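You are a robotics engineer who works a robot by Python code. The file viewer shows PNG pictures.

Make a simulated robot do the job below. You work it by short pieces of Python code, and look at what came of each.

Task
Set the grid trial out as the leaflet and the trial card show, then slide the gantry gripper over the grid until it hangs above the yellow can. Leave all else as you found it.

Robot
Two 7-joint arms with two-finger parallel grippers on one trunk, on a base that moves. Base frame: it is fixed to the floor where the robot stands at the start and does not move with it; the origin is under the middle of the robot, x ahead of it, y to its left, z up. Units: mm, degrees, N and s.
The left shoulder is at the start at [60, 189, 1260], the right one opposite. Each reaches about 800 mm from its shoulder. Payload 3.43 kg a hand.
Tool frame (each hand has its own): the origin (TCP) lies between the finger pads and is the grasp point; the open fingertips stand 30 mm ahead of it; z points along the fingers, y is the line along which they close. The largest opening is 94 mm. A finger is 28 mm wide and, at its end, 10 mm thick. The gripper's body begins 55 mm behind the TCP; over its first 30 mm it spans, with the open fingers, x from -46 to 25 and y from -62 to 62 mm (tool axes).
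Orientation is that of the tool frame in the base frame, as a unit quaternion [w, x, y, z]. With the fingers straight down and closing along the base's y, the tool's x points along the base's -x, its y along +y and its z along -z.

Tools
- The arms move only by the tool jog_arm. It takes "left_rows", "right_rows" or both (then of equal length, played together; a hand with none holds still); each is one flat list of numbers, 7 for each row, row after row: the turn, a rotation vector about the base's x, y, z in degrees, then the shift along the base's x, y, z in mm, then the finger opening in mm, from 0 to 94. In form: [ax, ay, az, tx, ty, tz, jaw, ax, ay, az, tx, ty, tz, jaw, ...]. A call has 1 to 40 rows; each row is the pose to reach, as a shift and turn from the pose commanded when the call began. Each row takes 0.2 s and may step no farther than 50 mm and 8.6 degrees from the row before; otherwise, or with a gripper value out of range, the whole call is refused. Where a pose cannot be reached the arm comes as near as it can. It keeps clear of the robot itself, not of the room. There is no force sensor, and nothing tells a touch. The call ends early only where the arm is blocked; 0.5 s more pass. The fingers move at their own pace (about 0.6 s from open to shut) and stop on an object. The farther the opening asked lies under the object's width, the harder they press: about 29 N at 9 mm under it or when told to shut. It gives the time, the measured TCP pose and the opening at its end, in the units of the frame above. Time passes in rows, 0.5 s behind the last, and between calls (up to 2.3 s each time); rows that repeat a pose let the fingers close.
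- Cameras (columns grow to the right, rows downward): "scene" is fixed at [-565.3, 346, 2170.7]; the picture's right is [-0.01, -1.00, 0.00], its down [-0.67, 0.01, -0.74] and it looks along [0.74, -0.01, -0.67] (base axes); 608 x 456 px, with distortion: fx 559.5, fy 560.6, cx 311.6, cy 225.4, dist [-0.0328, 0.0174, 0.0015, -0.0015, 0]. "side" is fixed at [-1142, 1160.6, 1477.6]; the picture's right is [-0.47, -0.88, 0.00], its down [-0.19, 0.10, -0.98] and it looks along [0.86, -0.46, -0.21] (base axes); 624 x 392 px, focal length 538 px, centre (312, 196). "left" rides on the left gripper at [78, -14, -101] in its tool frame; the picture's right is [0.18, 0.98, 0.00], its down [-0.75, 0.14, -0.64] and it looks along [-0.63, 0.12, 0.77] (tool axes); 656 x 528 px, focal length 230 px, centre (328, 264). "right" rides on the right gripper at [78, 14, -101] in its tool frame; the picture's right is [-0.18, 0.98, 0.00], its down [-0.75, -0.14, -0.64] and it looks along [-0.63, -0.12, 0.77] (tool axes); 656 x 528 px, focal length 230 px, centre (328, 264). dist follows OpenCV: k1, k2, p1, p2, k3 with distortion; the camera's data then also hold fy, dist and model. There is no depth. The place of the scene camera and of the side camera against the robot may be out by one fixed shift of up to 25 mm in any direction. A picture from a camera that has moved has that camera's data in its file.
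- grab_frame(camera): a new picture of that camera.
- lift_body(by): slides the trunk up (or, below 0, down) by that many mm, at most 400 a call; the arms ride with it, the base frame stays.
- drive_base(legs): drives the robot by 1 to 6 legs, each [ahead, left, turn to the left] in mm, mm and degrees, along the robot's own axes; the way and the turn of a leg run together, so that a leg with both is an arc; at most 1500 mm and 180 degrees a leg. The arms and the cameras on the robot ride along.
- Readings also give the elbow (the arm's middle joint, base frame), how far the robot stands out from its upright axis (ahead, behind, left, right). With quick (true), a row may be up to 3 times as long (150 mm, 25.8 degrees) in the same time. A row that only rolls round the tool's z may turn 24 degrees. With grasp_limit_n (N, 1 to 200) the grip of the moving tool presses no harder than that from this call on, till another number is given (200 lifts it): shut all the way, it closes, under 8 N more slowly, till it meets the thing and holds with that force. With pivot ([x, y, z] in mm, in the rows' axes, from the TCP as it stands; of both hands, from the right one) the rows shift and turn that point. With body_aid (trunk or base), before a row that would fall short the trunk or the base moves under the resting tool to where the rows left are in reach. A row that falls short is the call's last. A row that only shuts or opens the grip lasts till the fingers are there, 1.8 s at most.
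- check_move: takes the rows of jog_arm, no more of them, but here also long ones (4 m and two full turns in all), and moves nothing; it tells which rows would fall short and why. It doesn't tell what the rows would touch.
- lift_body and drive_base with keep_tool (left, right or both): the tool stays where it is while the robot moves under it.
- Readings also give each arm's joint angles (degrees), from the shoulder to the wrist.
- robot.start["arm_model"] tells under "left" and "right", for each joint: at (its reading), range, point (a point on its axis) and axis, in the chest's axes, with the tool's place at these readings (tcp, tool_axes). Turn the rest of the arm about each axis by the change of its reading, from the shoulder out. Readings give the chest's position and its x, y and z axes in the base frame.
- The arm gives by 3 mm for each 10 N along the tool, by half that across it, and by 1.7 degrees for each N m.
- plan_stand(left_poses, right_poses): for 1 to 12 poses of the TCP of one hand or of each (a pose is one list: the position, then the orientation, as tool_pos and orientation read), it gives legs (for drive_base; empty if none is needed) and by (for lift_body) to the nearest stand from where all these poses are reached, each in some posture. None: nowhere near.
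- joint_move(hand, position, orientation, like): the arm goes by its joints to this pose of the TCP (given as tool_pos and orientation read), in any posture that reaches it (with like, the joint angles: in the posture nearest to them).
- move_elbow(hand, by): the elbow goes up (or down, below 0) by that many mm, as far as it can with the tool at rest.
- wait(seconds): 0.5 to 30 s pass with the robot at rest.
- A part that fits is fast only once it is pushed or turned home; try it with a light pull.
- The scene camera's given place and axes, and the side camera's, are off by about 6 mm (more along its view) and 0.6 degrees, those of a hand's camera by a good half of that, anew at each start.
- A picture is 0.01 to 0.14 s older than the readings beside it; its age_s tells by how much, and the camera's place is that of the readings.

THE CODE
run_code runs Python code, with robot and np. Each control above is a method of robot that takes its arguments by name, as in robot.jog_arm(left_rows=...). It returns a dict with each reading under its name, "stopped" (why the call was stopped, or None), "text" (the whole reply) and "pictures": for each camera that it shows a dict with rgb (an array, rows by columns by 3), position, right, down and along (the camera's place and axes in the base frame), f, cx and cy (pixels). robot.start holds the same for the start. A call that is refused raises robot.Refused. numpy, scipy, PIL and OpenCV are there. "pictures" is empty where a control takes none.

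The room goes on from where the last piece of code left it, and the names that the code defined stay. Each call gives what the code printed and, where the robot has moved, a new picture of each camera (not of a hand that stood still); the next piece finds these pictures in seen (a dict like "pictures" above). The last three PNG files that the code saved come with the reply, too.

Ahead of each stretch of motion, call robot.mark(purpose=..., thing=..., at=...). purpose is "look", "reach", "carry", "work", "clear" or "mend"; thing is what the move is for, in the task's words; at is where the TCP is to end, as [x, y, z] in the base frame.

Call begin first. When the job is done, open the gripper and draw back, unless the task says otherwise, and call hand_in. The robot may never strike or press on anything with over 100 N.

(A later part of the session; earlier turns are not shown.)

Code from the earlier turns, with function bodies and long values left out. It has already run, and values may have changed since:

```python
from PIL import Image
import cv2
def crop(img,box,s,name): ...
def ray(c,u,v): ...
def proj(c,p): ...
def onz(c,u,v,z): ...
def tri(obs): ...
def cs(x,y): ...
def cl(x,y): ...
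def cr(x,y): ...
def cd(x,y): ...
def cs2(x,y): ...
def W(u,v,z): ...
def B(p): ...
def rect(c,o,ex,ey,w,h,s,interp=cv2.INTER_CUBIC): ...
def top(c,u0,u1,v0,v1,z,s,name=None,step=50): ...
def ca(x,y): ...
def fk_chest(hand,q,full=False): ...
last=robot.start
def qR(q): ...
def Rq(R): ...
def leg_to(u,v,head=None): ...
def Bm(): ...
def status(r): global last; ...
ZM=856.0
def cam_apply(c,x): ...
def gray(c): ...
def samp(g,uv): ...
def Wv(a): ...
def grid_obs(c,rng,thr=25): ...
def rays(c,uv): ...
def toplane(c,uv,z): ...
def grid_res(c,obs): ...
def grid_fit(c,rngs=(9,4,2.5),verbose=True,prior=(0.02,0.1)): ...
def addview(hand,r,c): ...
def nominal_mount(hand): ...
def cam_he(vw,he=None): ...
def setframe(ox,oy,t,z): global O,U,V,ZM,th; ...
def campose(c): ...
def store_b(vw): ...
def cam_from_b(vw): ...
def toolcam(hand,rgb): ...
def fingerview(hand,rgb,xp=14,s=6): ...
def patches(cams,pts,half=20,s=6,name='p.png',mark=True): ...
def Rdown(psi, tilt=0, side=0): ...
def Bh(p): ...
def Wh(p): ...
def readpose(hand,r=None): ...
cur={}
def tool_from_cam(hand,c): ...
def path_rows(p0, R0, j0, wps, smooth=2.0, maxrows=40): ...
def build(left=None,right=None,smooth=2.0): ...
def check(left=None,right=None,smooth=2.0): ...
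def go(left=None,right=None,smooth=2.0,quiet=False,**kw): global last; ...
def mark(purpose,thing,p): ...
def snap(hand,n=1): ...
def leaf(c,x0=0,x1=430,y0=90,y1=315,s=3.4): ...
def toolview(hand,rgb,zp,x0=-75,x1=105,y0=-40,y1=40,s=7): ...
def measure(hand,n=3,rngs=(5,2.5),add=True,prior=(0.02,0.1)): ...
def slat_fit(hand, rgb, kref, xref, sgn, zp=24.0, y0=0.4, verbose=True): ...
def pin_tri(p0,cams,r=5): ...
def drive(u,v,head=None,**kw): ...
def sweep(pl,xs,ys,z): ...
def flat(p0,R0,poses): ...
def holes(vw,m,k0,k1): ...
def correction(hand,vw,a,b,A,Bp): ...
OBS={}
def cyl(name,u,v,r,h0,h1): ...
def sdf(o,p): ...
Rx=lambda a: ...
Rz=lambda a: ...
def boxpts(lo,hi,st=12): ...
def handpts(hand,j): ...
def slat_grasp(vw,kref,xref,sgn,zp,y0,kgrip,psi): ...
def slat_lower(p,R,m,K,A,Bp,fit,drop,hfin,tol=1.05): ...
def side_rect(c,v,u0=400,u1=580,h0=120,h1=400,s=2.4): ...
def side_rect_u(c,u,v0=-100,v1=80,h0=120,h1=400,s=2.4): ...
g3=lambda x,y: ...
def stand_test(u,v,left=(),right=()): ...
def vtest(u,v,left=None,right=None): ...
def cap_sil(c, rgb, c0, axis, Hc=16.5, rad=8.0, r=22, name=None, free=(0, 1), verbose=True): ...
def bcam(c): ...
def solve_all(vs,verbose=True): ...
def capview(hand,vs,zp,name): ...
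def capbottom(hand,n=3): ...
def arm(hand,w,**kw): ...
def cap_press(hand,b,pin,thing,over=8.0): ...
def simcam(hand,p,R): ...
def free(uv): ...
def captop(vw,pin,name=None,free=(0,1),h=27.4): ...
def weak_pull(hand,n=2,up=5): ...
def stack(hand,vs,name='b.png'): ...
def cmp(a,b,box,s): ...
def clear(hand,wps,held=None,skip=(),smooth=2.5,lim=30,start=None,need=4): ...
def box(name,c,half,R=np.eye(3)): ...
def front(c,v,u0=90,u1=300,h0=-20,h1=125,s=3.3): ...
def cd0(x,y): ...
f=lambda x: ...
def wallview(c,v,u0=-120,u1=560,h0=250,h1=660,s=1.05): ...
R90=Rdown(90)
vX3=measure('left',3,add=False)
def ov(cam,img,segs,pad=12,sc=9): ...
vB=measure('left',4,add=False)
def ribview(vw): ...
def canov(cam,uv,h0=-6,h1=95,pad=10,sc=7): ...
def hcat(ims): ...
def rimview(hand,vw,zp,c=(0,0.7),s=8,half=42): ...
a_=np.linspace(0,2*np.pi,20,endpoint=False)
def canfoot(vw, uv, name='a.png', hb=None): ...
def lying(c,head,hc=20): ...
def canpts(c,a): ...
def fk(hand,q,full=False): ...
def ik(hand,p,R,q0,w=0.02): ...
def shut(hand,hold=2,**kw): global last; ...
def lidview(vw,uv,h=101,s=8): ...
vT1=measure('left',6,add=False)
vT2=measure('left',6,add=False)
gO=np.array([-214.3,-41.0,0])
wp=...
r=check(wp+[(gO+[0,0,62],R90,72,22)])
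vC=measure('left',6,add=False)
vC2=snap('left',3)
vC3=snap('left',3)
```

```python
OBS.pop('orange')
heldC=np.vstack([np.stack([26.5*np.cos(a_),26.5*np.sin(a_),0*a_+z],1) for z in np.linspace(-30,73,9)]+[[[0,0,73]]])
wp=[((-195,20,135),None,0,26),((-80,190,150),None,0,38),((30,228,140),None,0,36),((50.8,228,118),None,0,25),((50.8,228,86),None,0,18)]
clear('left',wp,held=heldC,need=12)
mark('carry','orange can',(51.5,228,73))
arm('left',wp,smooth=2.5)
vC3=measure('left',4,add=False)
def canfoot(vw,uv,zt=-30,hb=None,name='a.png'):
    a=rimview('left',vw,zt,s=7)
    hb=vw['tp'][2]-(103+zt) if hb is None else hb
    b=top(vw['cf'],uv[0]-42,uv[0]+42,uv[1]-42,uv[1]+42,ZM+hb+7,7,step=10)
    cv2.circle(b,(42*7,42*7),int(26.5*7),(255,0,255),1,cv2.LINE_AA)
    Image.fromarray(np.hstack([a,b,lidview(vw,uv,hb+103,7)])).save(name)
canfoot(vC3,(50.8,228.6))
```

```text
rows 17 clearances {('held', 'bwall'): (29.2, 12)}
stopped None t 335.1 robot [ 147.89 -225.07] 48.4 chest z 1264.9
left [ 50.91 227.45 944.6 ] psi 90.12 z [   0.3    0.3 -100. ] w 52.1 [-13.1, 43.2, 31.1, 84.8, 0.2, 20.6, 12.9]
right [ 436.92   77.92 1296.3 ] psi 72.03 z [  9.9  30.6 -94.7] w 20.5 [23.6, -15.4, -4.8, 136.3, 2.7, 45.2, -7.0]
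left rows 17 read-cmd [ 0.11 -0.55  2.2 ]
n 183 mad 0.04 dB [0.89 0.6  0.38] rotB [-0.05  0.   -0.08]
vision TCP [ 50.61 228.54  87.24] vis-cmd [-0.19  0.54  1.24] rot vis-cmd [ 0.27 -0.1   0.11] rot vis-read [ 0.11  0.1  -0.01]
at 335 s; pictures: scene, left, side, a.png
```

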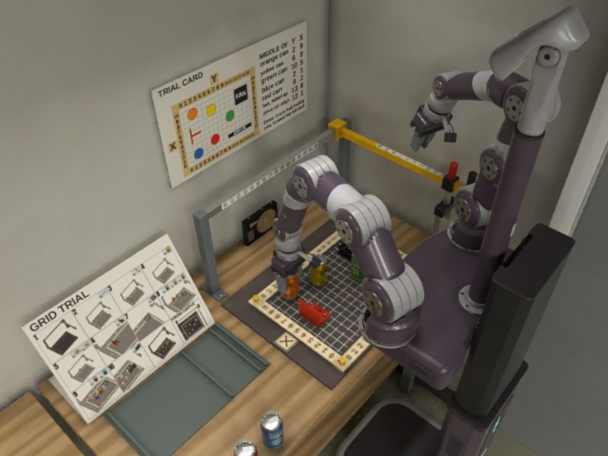

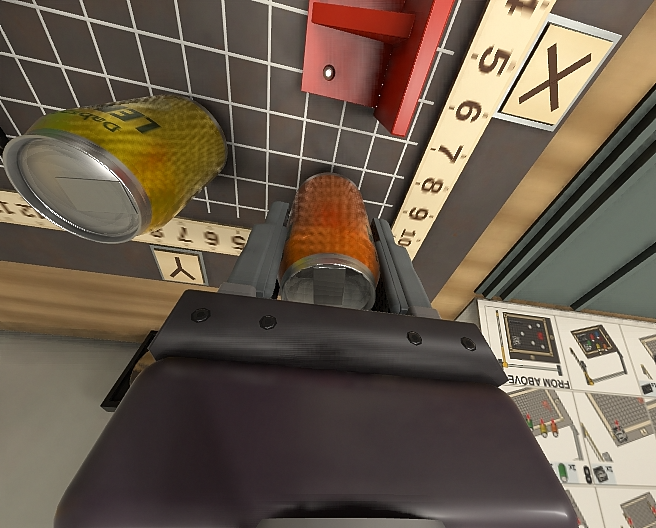

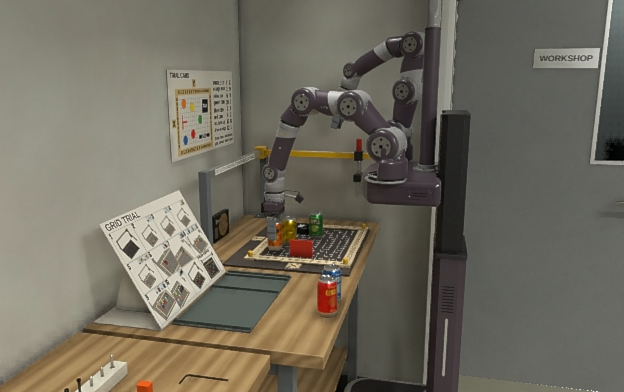

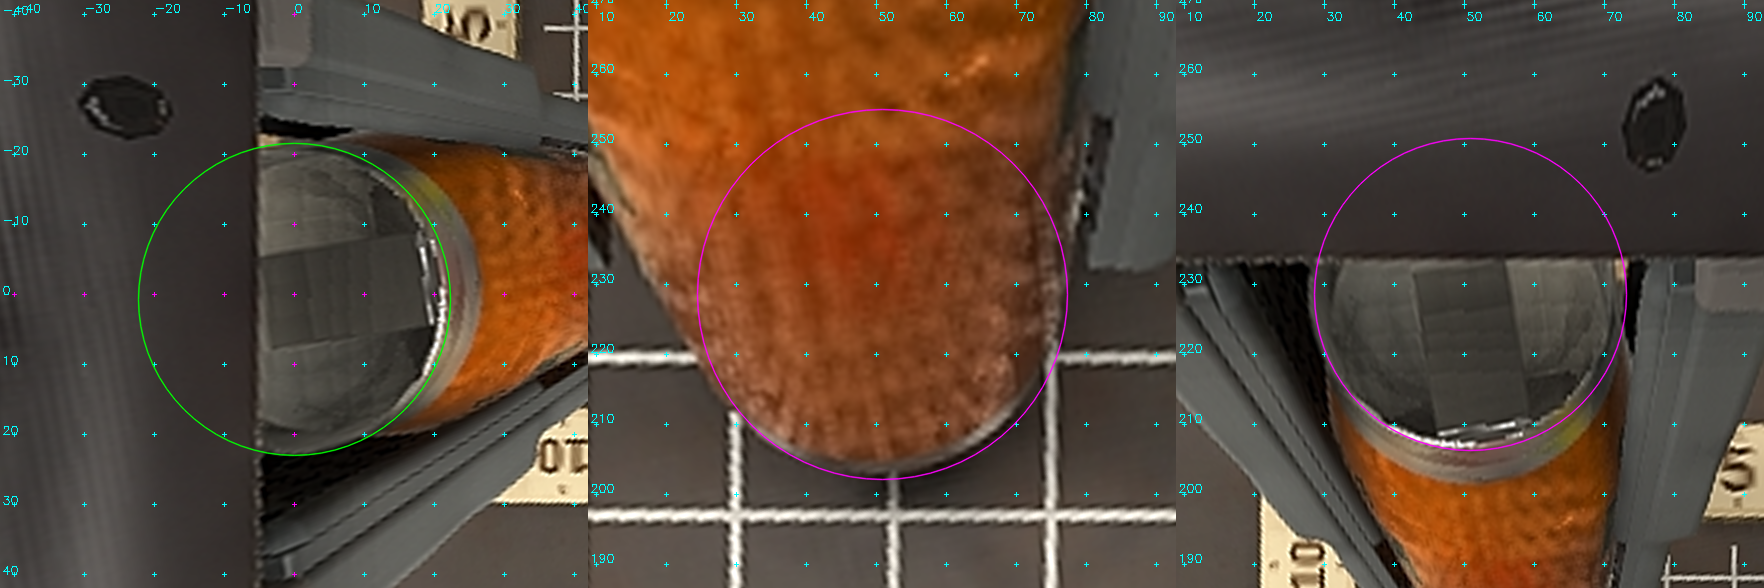

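```python
mark('carry','orange can',(51.4,227.8,72))
arm('left',[((51.4,227.8,77),None,None,7),((51.4,227.8,70.8),None,None,4)],smooth=1.0)
vC4=measure('left',3,add=False)
mark('clear','orange can',(51.4,227.8,140))
arm('left',[(None,None,74)],smooth=0.5,quiet=True)
vC5=measure('left',4,add=False);canfoot(vC5,(50.8,228.6),hb=0,name='b.png')
Image.fromarray(np.hstack([lidview(vC5,(152.4,203.2),103),lidview(vC3,(152.4,203.2),103)])).save('c.png')
cyl('orange',50.8,228.6,26.5,0,103)
R150=Rdown(150);gR=np.array([-393.5,-51,0])-0.7*R150[:,1]
wp=[((51.4,227.8,146),None,74,28),((-20,190,175),Rdown(100),74,42),((-340,-20,170),Rdown(145),72,46),(gR+[0,0,158],R150,72,35),(gR+[0,0,137],R150,72,22)]
clear('left',wp,need=6)
r=check(wp+[(gR+[0,0,64],R150,72,22),(gR+[0,0,170],R150,72,44),((152.4,50.8,160),R150,72,44),((152.4,50.8,70),R150,72,44)])
assert 'every row' in r['text']
mark('reach','red can',gR+[0,0,137])
arm('left',wp)
vC=snap('left',4)
Image.fromarray(rimview('left',vC,43)).save('a.png')
```

```text
stopped None t 336.3 robot [ 147.89 -225.07] 48.4 chest z 1265.0
left [ 52.29 226.94 929.2 ] psi 90.27 z [   0.2    0.5 -100. ] w 52.3 [-13.2, 45.4, 31.5, 83.4, 0.1, 19.3, 13.1]
right [ 436.85   77.85 1296.3 ] psi 72.03 z [  9.9  30.6 -94.7] w 20.5 [23.6, -15.4, -4.8, 136.3, 2.7, 45.2, -7.0]
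left rows 4 read-cmd [ 0.89 -0.86  2.  ]
n 170 mad 0.04 dB [0.23 1.   0.09] rotB [-0.01 -0.02  0.06]
vision TCP [ 50.47 228.09  72.84] vis-cmd [-0.93  0.29  2.04] rot vis-cmd [ 0.34 -0.09  0.14] rot vis-read [ 0.03  0.05 -0.12]
n 173 mad 0.04 dB [-0.59  0.32 -0.93] rotB [ 0.17 -0.06 -0.07]
vision TCP [ 51.07 227.18  71.98] vis-cmd [-0.33 -0.62  1.18] rot vis-cmd [ 0.38 -0.06  0.15] rot vis-read [ 0.07  0.08 -0.12]
rows 19 clearances {('hand', 'yellow'): (26.0, 2), ('hand', 'orange'): (7.7, 4), ('hand', 'red'): (14.1, 19)}
39 every row is in reach
stopped None t 341.9 robot [ 147.89 -225.07] 48.4 chest z 1263.6
left [-392.48  -51.7   995.1 ] psi 150.40 z [  -0.6    0.3 -100. ] w 72.6 [72.0, 30.7, 33.0, 95.2, 0.2, 20.7, -12.0]
right [ 434.27   76.23 1296.6 ] psi 72.04 z [ 10.   30.7 -94.6] w 20.5 [23.6, -15.4, -4.9, 136.3, 2.7, 45.2, -7.0]
left rows 18 read-cmd [ 0.67 -1.31  1.7 ]
at 342 s; pictures: scene, left, side, b.png, c.png, a.png
```

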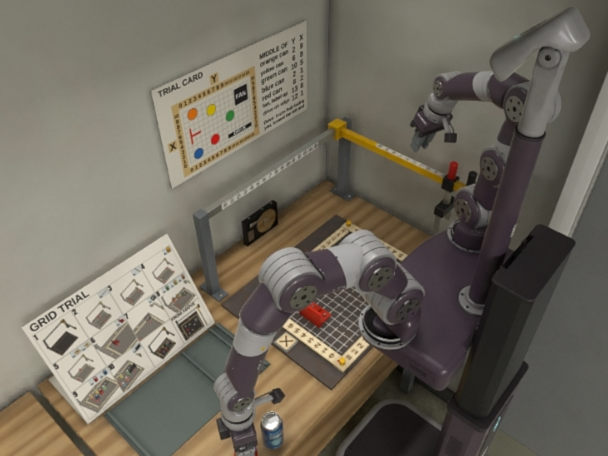

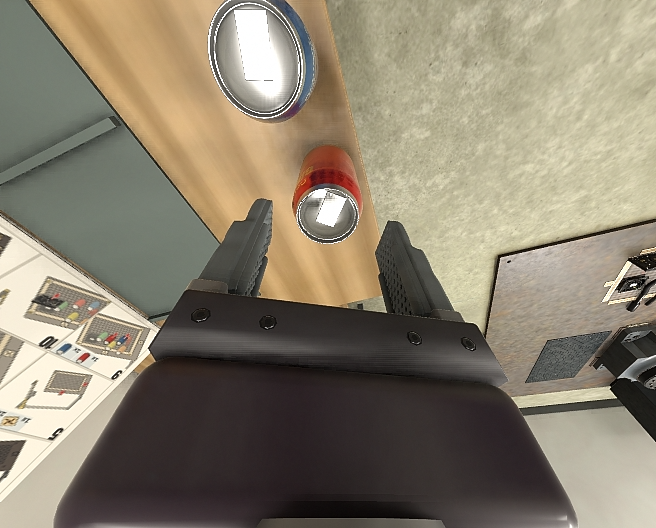

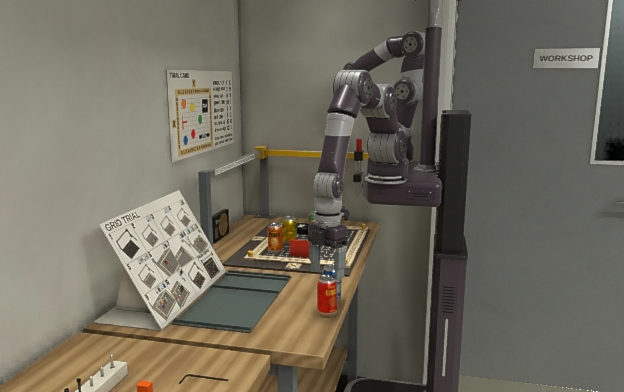

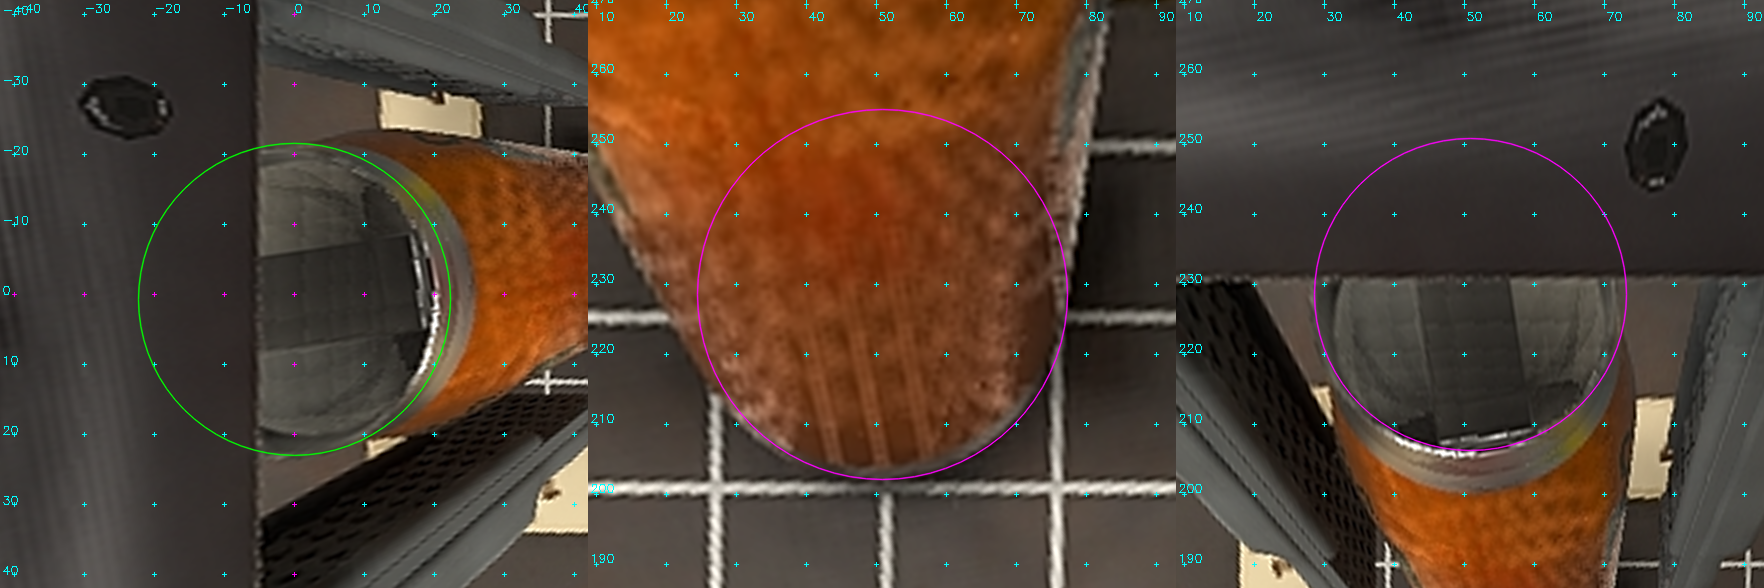

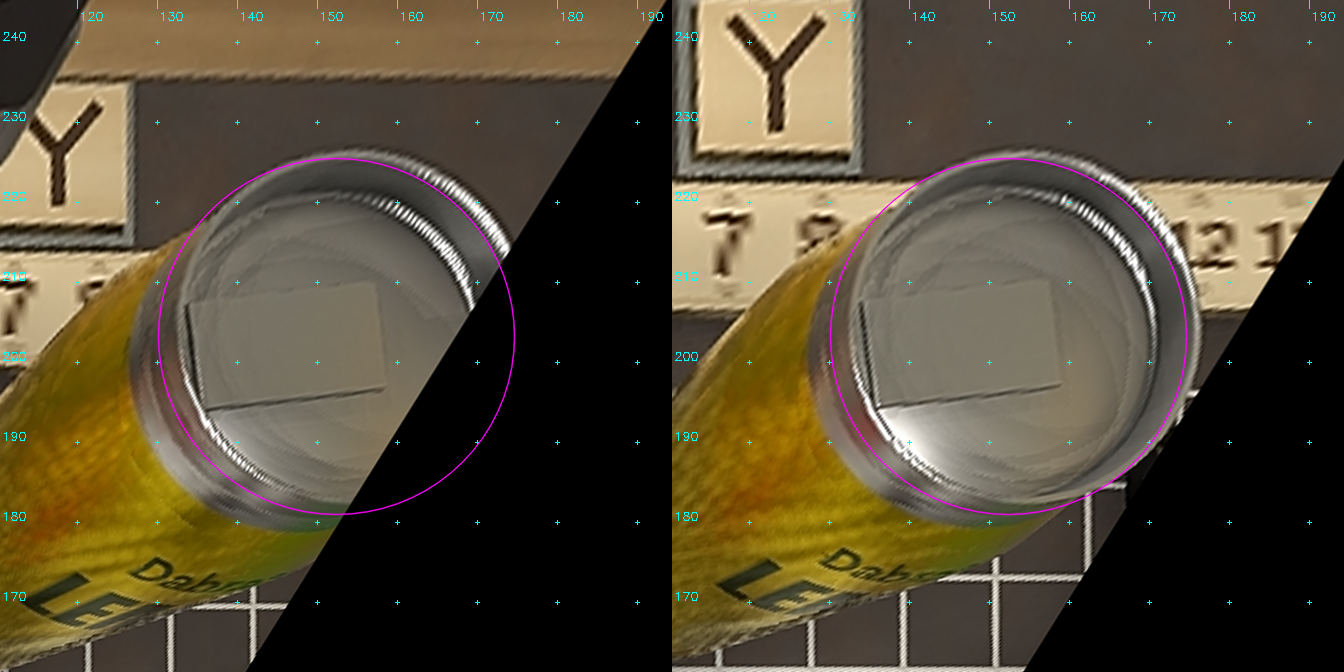

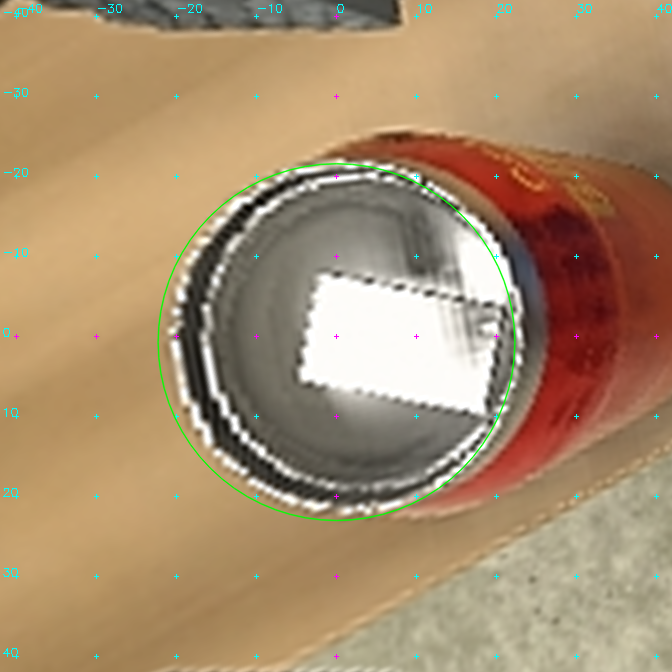

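```python
gR=gR+0.9*R150[:,0]-0.6*R150[:,1]
mark('reach','red can',gR+[0,0,64])
arm('left',[(gR+[0,0,64],R150,70,22)],smooth=1.5,quiet=True)
shut('left')
vC2=snap('left',3)
mark('carry','red can',gR+[0,4,94])
arm('left',[(gR+[0,4,94],R150,0,12)],smooth=1.5)
vC3=snap('left',3)
Image.fromarray(np.hstack([rimview('left',v_,-30) for v_ in (vC2,vC3)])).save('a.png')
OBS.pop('red')
tR_=np.array([152.4,50.8,0])-0.7*R150[:,1]
wp=[((-380,10,135),None,0,24),((-300,45,148),None,0,36),((-60,30,150),None,0,38),((120,40,145),None,0,36),(tR_+[0,0,120],None,0,25),(tR_+[0,0,86],None,0,18)]
clear('left',wp,held=heldC,need=12)
r=check(wp+[(tR_+[0,0,70],None,0,18)])
```

```text
t 344.3 width 52.4
stopped None t 345.6 robot [ 147.89 -225.07] 48.4 chest z 1263.6
left [-391.1   -46.47  952.2 ] psi 150.31 z [  -0.4   -0.  -100. ] w 52.4 [71.4, 37.3, 34.9, 91.1, -0.7, 16.4, -10.4]
right [ 434.07   76.32 1296.6 ] psi 72.04 z [ 10.   30.7 -94.6] w 20.5 [23.6, -15.4, -4.9, 136.3, 2.6, 45.2, -7.0]
left rows 5 read-cmd [ 0.97 -0.14  1.8 ]
rows 23 clearances {('held', 'blue'): (29.4, 6), ('held', 'bwall'): (28.7, 16)}
24 every row is in reach
at 346 s; pictures: scene, left, side, a.png
```

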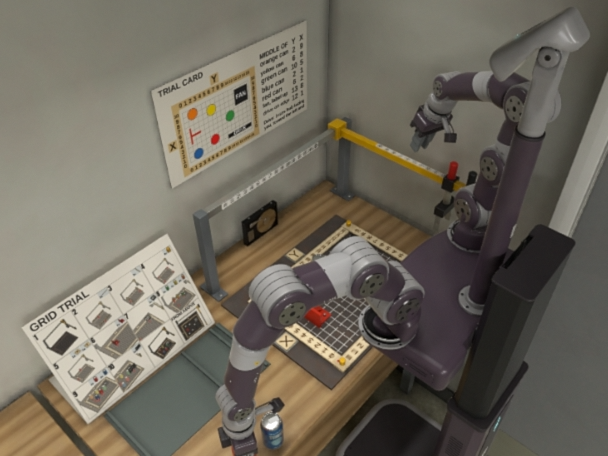

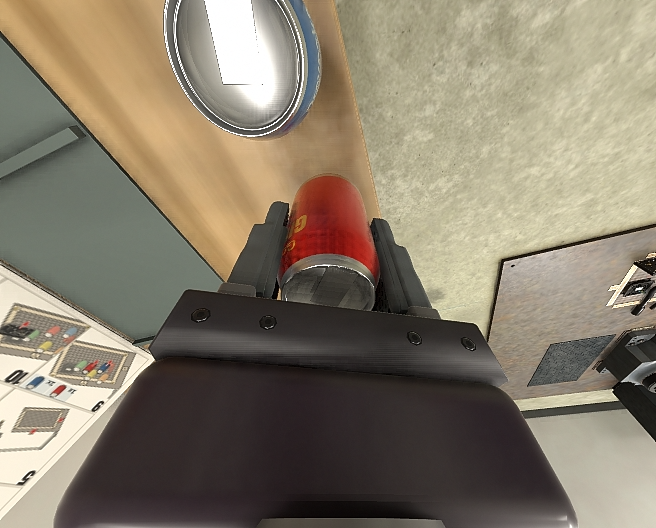

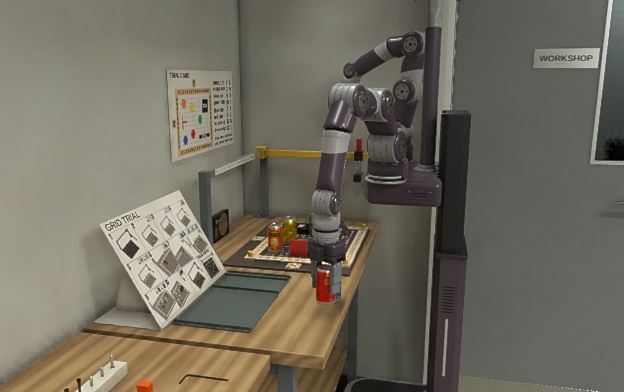

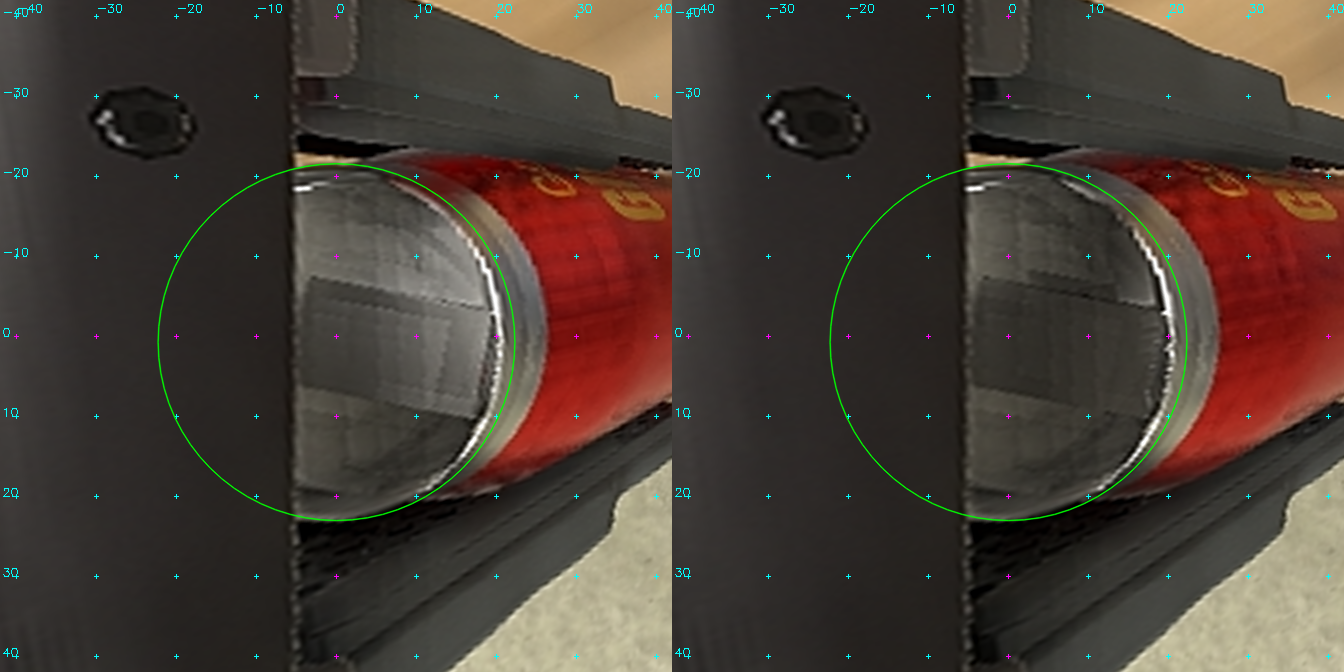

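```python
tR_=np.array([152.4,50.8,0])-0.7*R150[:,1]+0.8*R150[:,0]
wp=[((-380,10,135),None,0,24),((-300,48,152),None,0,36),((-60,48,160),None,0,34),((110,48,158),None,0,34),(tR_+[0,0,125],None,0,25),(tR_+[0,0,86],None,0,18)]
clear('left',wp,held=heldC,need=12)
mark('carry','red can',tR_+[0,0,73])
arm('left',wp,smooth=2.5)
vC3=measure('left',4,add=False)
canfoot(vC3,(152.4,50.8))
```

```text
rows 25 clearances {('held', 'bwall'): (25.3, 17)}
stopped None t 351.7 robot [ 147.89 -225.07] 48.4 chest z 1264.2
left [154.07  50.39 943.6 ] psi 150.40 z [  -0.4    0.2 -100. ] w 52.2 [-42.3, 24.0, 51.9, 98.2, -2.6, 6.0, 105.2]
right [ 436.63   79.   1296.1 ] psi 72.01 z [  9.7  30.7 -94.7] w 20.5 [23.6, -15.4, -4.9, 136.3, 2.7, 45.2, -7.0]
left rows 25 read-cmd [ 0.63 -0.61  1.2 ]
n 269 mad 0.03 dB [ 0.45  0.71 -0.01] rotB [ 0.06  0.04 -0.07]
vision TCP [152.84  51.51  86.99] vis-cmd [-0.6   0.5   0.99] rot vis-cmd [0.04 0.44 0.36] rot vis-read [-0.05  0.2  -0.04]
at 352 s; pictures: scene, left, side, a.png
```

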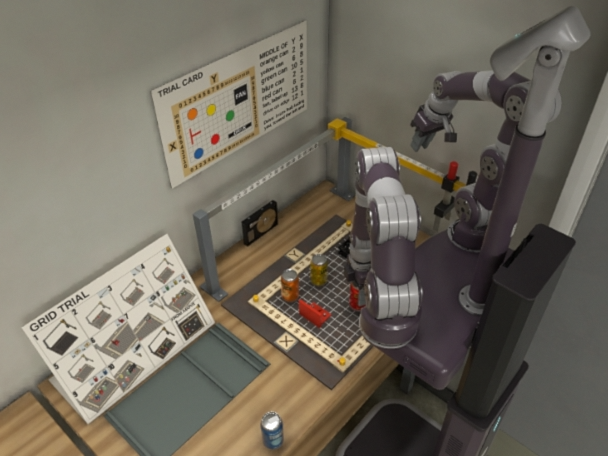

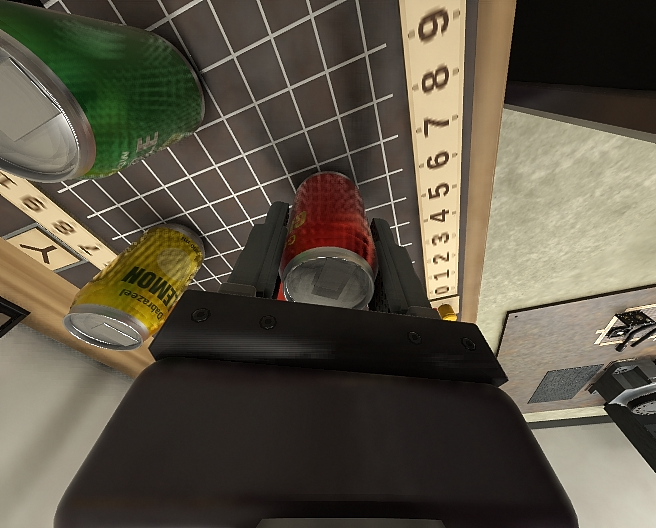

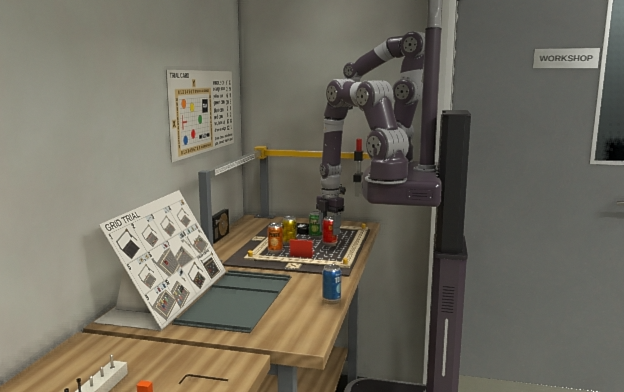

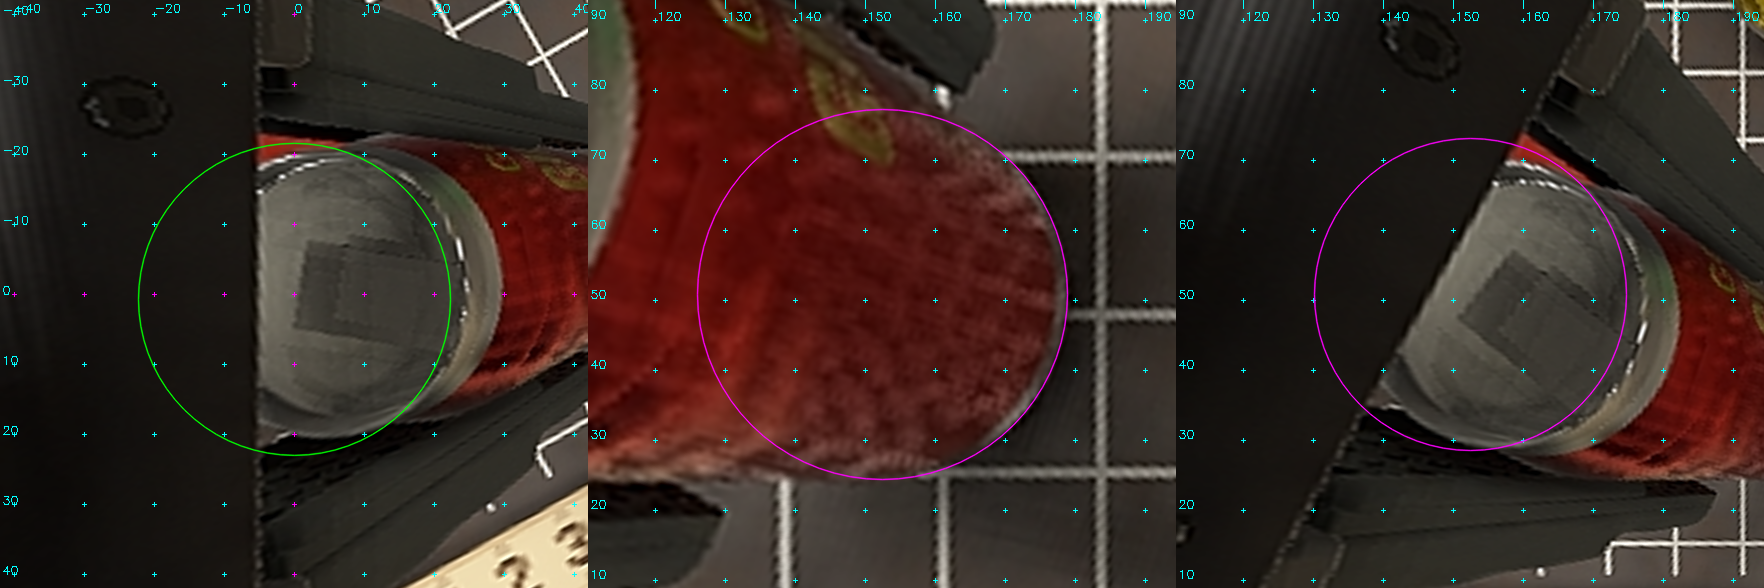

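```python
canfoot(vC3,(152.4,50.8),zt=-24)
Image.fromarray(np.hstack([lidview(vC3,(152.4,203.2),103),lidview(vC3,(254,127),103)])).save('c.png')
```

```text
at 352 s; pictures: a.png, c.png
```

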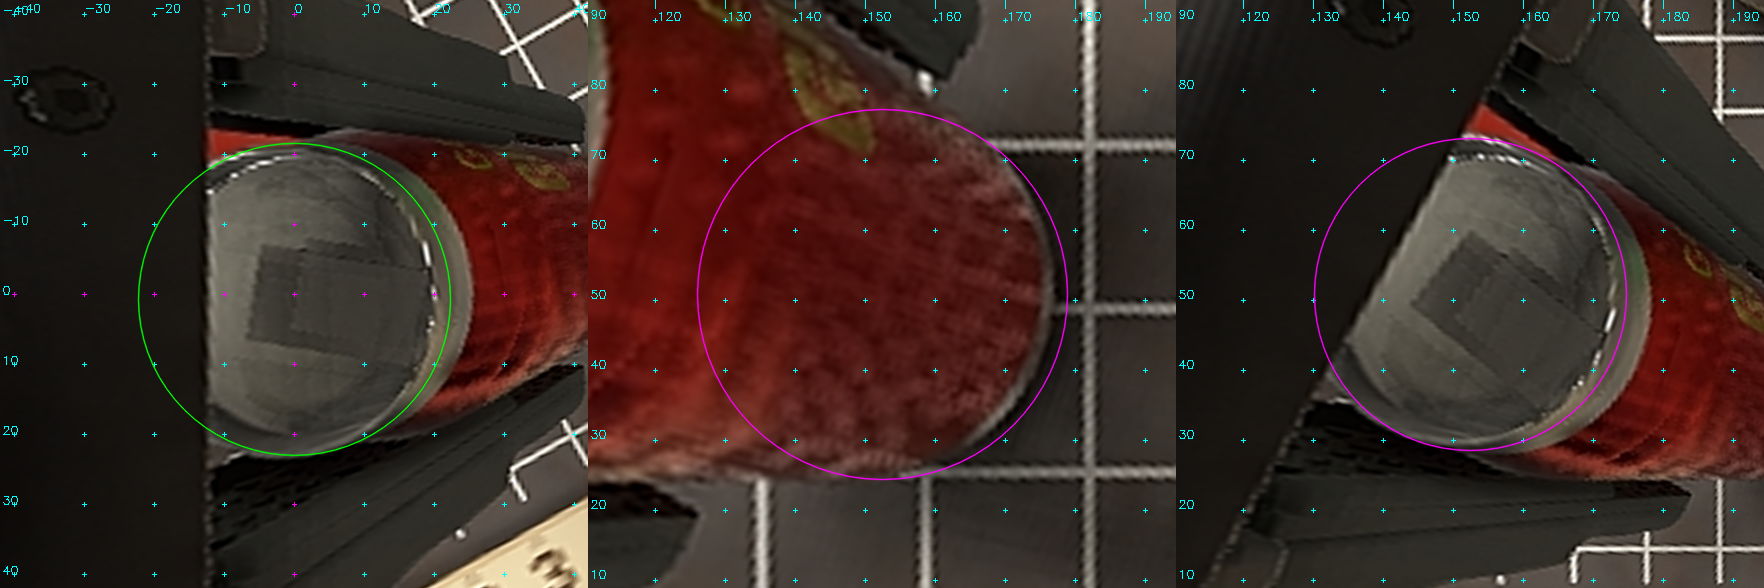

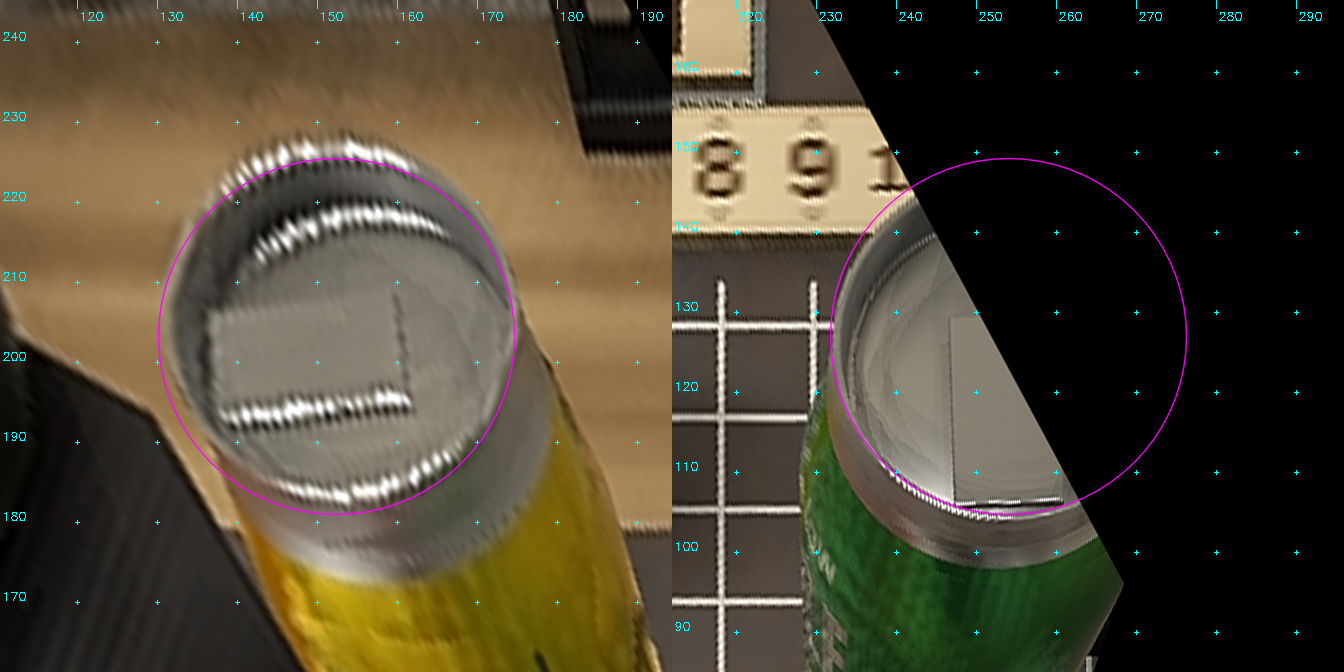

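```python
tR2=cur['left'][0]*[1,1,0]+[1.4,-0.6,0]
mark('carry','red can',tR2+[0,0,78])
arm('left',[(tR2+[0,0,82],None,None,4),(tR2+[0,0,76.8],None,None,4)],smooth=1.0)
vC4=measure('left',3,add=False)
mark('clear','red can',tR2+[0,0,146])
arm('left',[(None,None,74)],smooth=0.5,quiet=True)
vC5=measure('left',4,add=False);canfoot(vC5,(152.4,50.8),zt=-25,hb=0,name='b.png')
cyl('red',152.4,50.8,26.5,0,103)
gB=np.array([-304.5,-46,0])-0.7*R150[:,1]
wp=[(tR2+[0,0,146],None,74,28),((90,50,168),None,74,40),((-100,40,168),None,72,40),((-270,-28,166),None,72,44),(gB+[0,0,155],R150,72,35),(gB+[0,0,137],R150,72,22)]
clear('left',wp,need=6)
r=check(wp+[(gB+[0,0,60],R150,72,22),(gB+[0,0,130],R150,72,44),((-120,45,130),R150,72,44),((50.8,25.4,125),R150,72,44),((50.8,25.4,66),R150,72,44)])
assert 'every row' in r['text']
mark('reach','blue can',gB+[0,0,137])
arm('left',wp)
vC=snap('left',4)
Image.fromarray(rimview('left',vC,43)).save('a.png')
```

```text
stopped None t 352.7 robot [ 147.89 -225.07] 48.4 chest z 1264.3
left [156.    49.43 935.4 ] psi 150.40 z [  -0.6    0.1 -100. ] w 52.2 [-42.6, 25.7, 52.4, 96.9, -2.9, 5.2, 105.8]
right [ 436.63   79.   1296.1 ] psi 72.01 z [  9.7  30.7 -94.7] w 20.5 [23.6, -15.4, -4.9, 136.3, 2.7, 45.2, -7.0]
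left rows 4 read-cmd [ 1.15 -0.98  2.2 ]
n 266 mad 0.04 dB [0.73 0.4  1.55] rotB [ 0.01  0.03 -0.08]
vision TCP [154.1   50.77  78.58] vis-cmd [-0.75  0.36  1.78] rot vis-cmd [0.   0.4  0.33] rot vis-read [-0.08  0.05 -0.07]
n 243 mad 0.04 dB [ 0.07  0.05 -0.56] rotB [ 0.06 -0.01  0.01]
vision TCP [154.12  50.34  77.14] vis-cmd [-0.72 -0.07  0.34] rot vis-cmd [0.02 0.38 0.34] rot vis-read [-0.06  0.02 -0.06]
rows 18 clearances {('hand', 'red'): (9.7, 2), ('hand', 'blue'): (14.2, 18)}
33 every row is in reach
stopped None t 358.4 robot [ 147.89 -225.07] 48.4 chest z 1265.2
left [-304.19  -46.47  993.6 ] psi 150.24 z [  -0.2   -0.  -100. ] w 72.7 [65.7, 18.1, 43.7, 108.0, -0.2, 10.0, -5.5]
right [ 434.71   77.55 1296.8 ] psi 72.04 z [ 10.   30.7 -94.6] w 20.5 [23.6, -15.4, -4.9, 136.3, 2.7, 45.2, -7.0]
left rows 18 read-cmd [-0.04 -1.07  0.2 ]
at 358 s; pictures: scene, left, side, b.png, a.png
```

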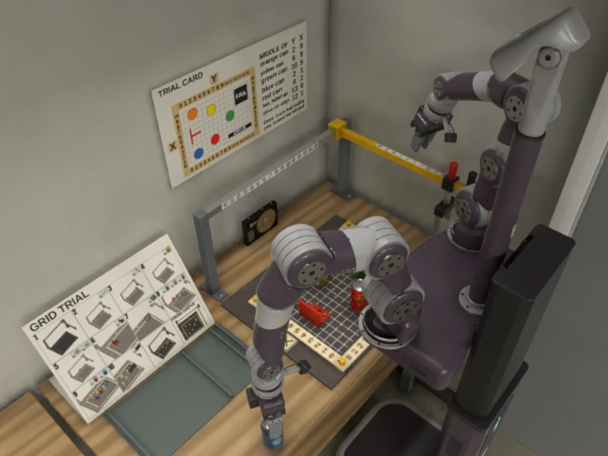

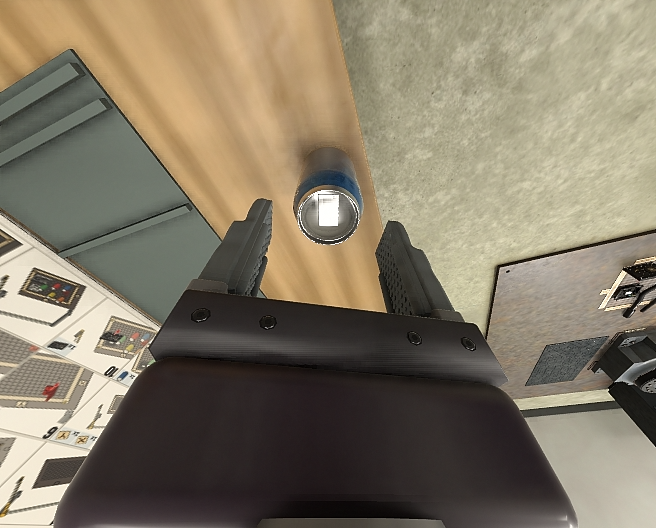

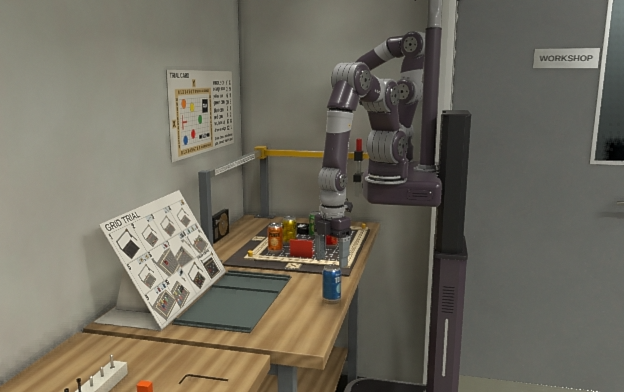

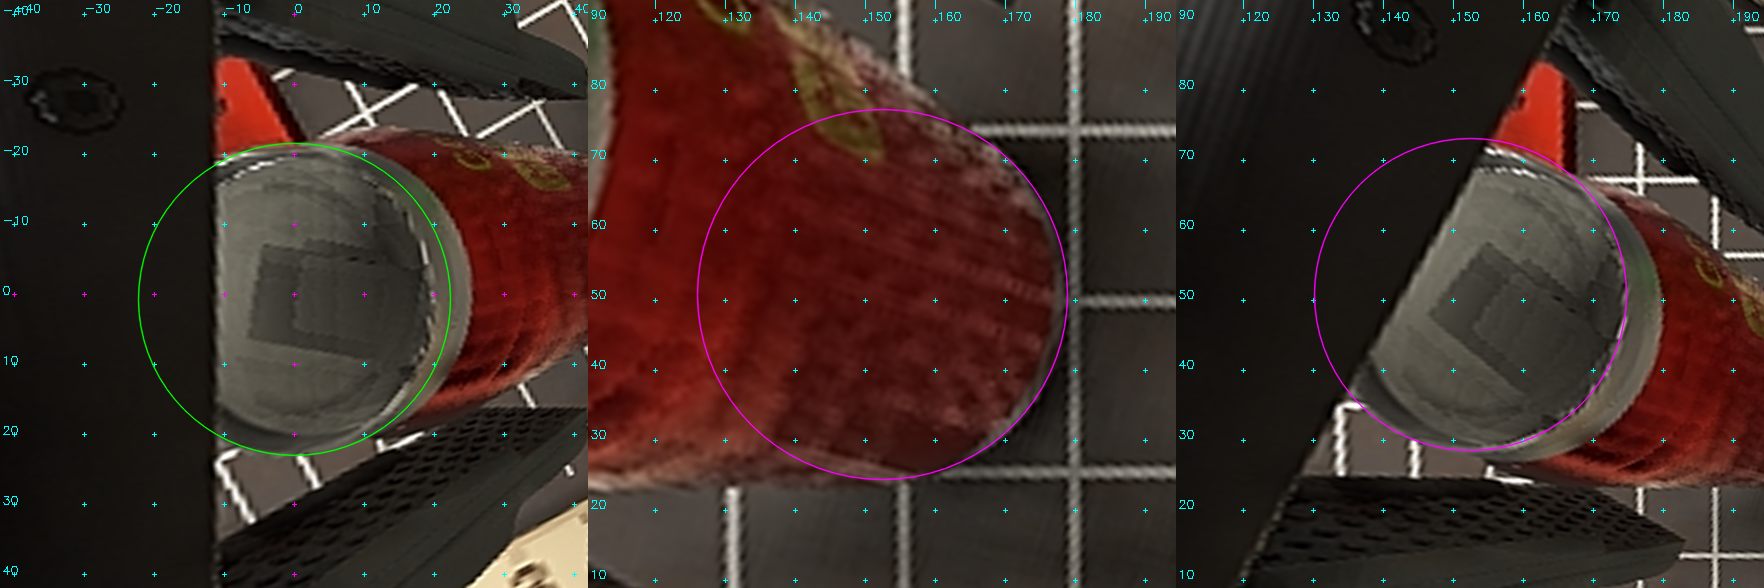

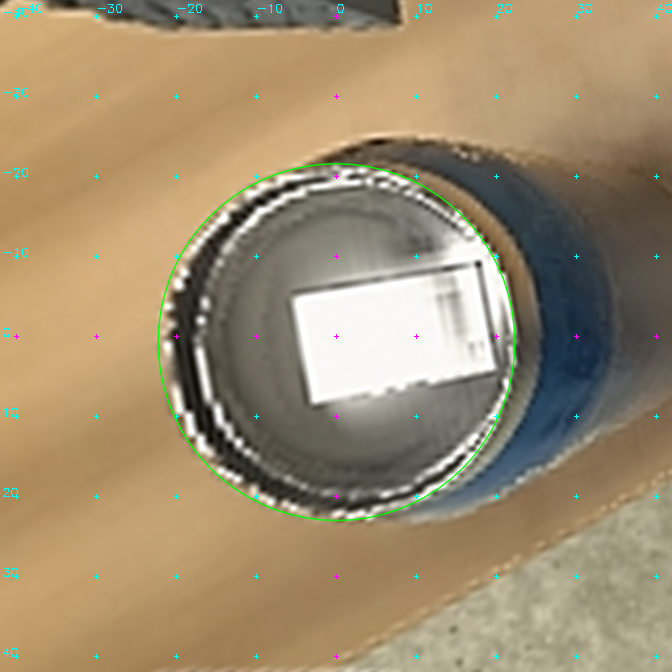

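```python
mark('reach','blue can',gB+[0,0,60])
arm('left',[(gB+[0,0,60],R150,70,22)],smooth=1.5,quiet=True)
shut('left')
assert 50<last['left_width']<57
vC2=snap('left',3)
OBS.pop('blue')
heldC=np.vstack([np.stack([26.5*np.cos(a_),26.5*np.sin(a_),0*a_+z],1) for z in np.linspace(-34,75,9)]+[[[0,0,75]]])
tB_=np.array([50.8,25.4,0])-0.7*R150[:,1]+0.5*R150[:,0]+[0.5,-0.3,0]
wp=[(gB+[2,4,85],None,0,10),((-260,5,112),None,0,20),((-160,36,115),None,0,24),((-30,34,115),None,0,22),((35,27,110),None,0,18),(tB_+[0,0,100],None,0,14),(tB_+[0,0,86],None,0,10)]
clear('left',wp,held=heldC,need=12)
mark('carry','blue can',tB_+[0,0,69])
arm('left',wp,smooth=3)
vC3=measure('left',4,add=False)
Image.fromarray(np.hstack([rimview('left',v_,-34) for v_ in (vC2,vC3)])).save('b.png')
canfoot(vC3,(50.8,25.4),zt=-34)
```

```text
t 360.8 width 52.7
rows 26 clearances {}
stopped None t 367.0 robot [ 147.89 -225.07] 48.4 chest z 1265.7
left [ 53.74  24.98 943.6 ] psi 150.31 z [  -0.4    0.2 -100. ] w 52.7 [-26.4, -0.2, 80.3, 96.9, -2.8, 3.1, 89.3]
right [ 435.3    77.94 1296.8 ] psi 72.02 z [  9.8  30.8 -94.6] w 20.5 [23.6, -14.5, -6.4, 137.2, 2.7, 45.0, -7.0]
left rows 26 read-cmd [ 1.66 -0.48  1.2 ]
n 224 mad 0.04 dB [ 0.37  0.27 -0.33] rotB [-0.09  0.01 -0.01]
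vision TCP [52.01 26.1  86.69] vis-cmd [-0.07  0.64  0.69] rot vis-cmd [-0.    0.25  0.22] rot vis-read [-0.09  0.01 -0.09]
at 367 s; pictures: scene, left, side, b.png, a.png
```

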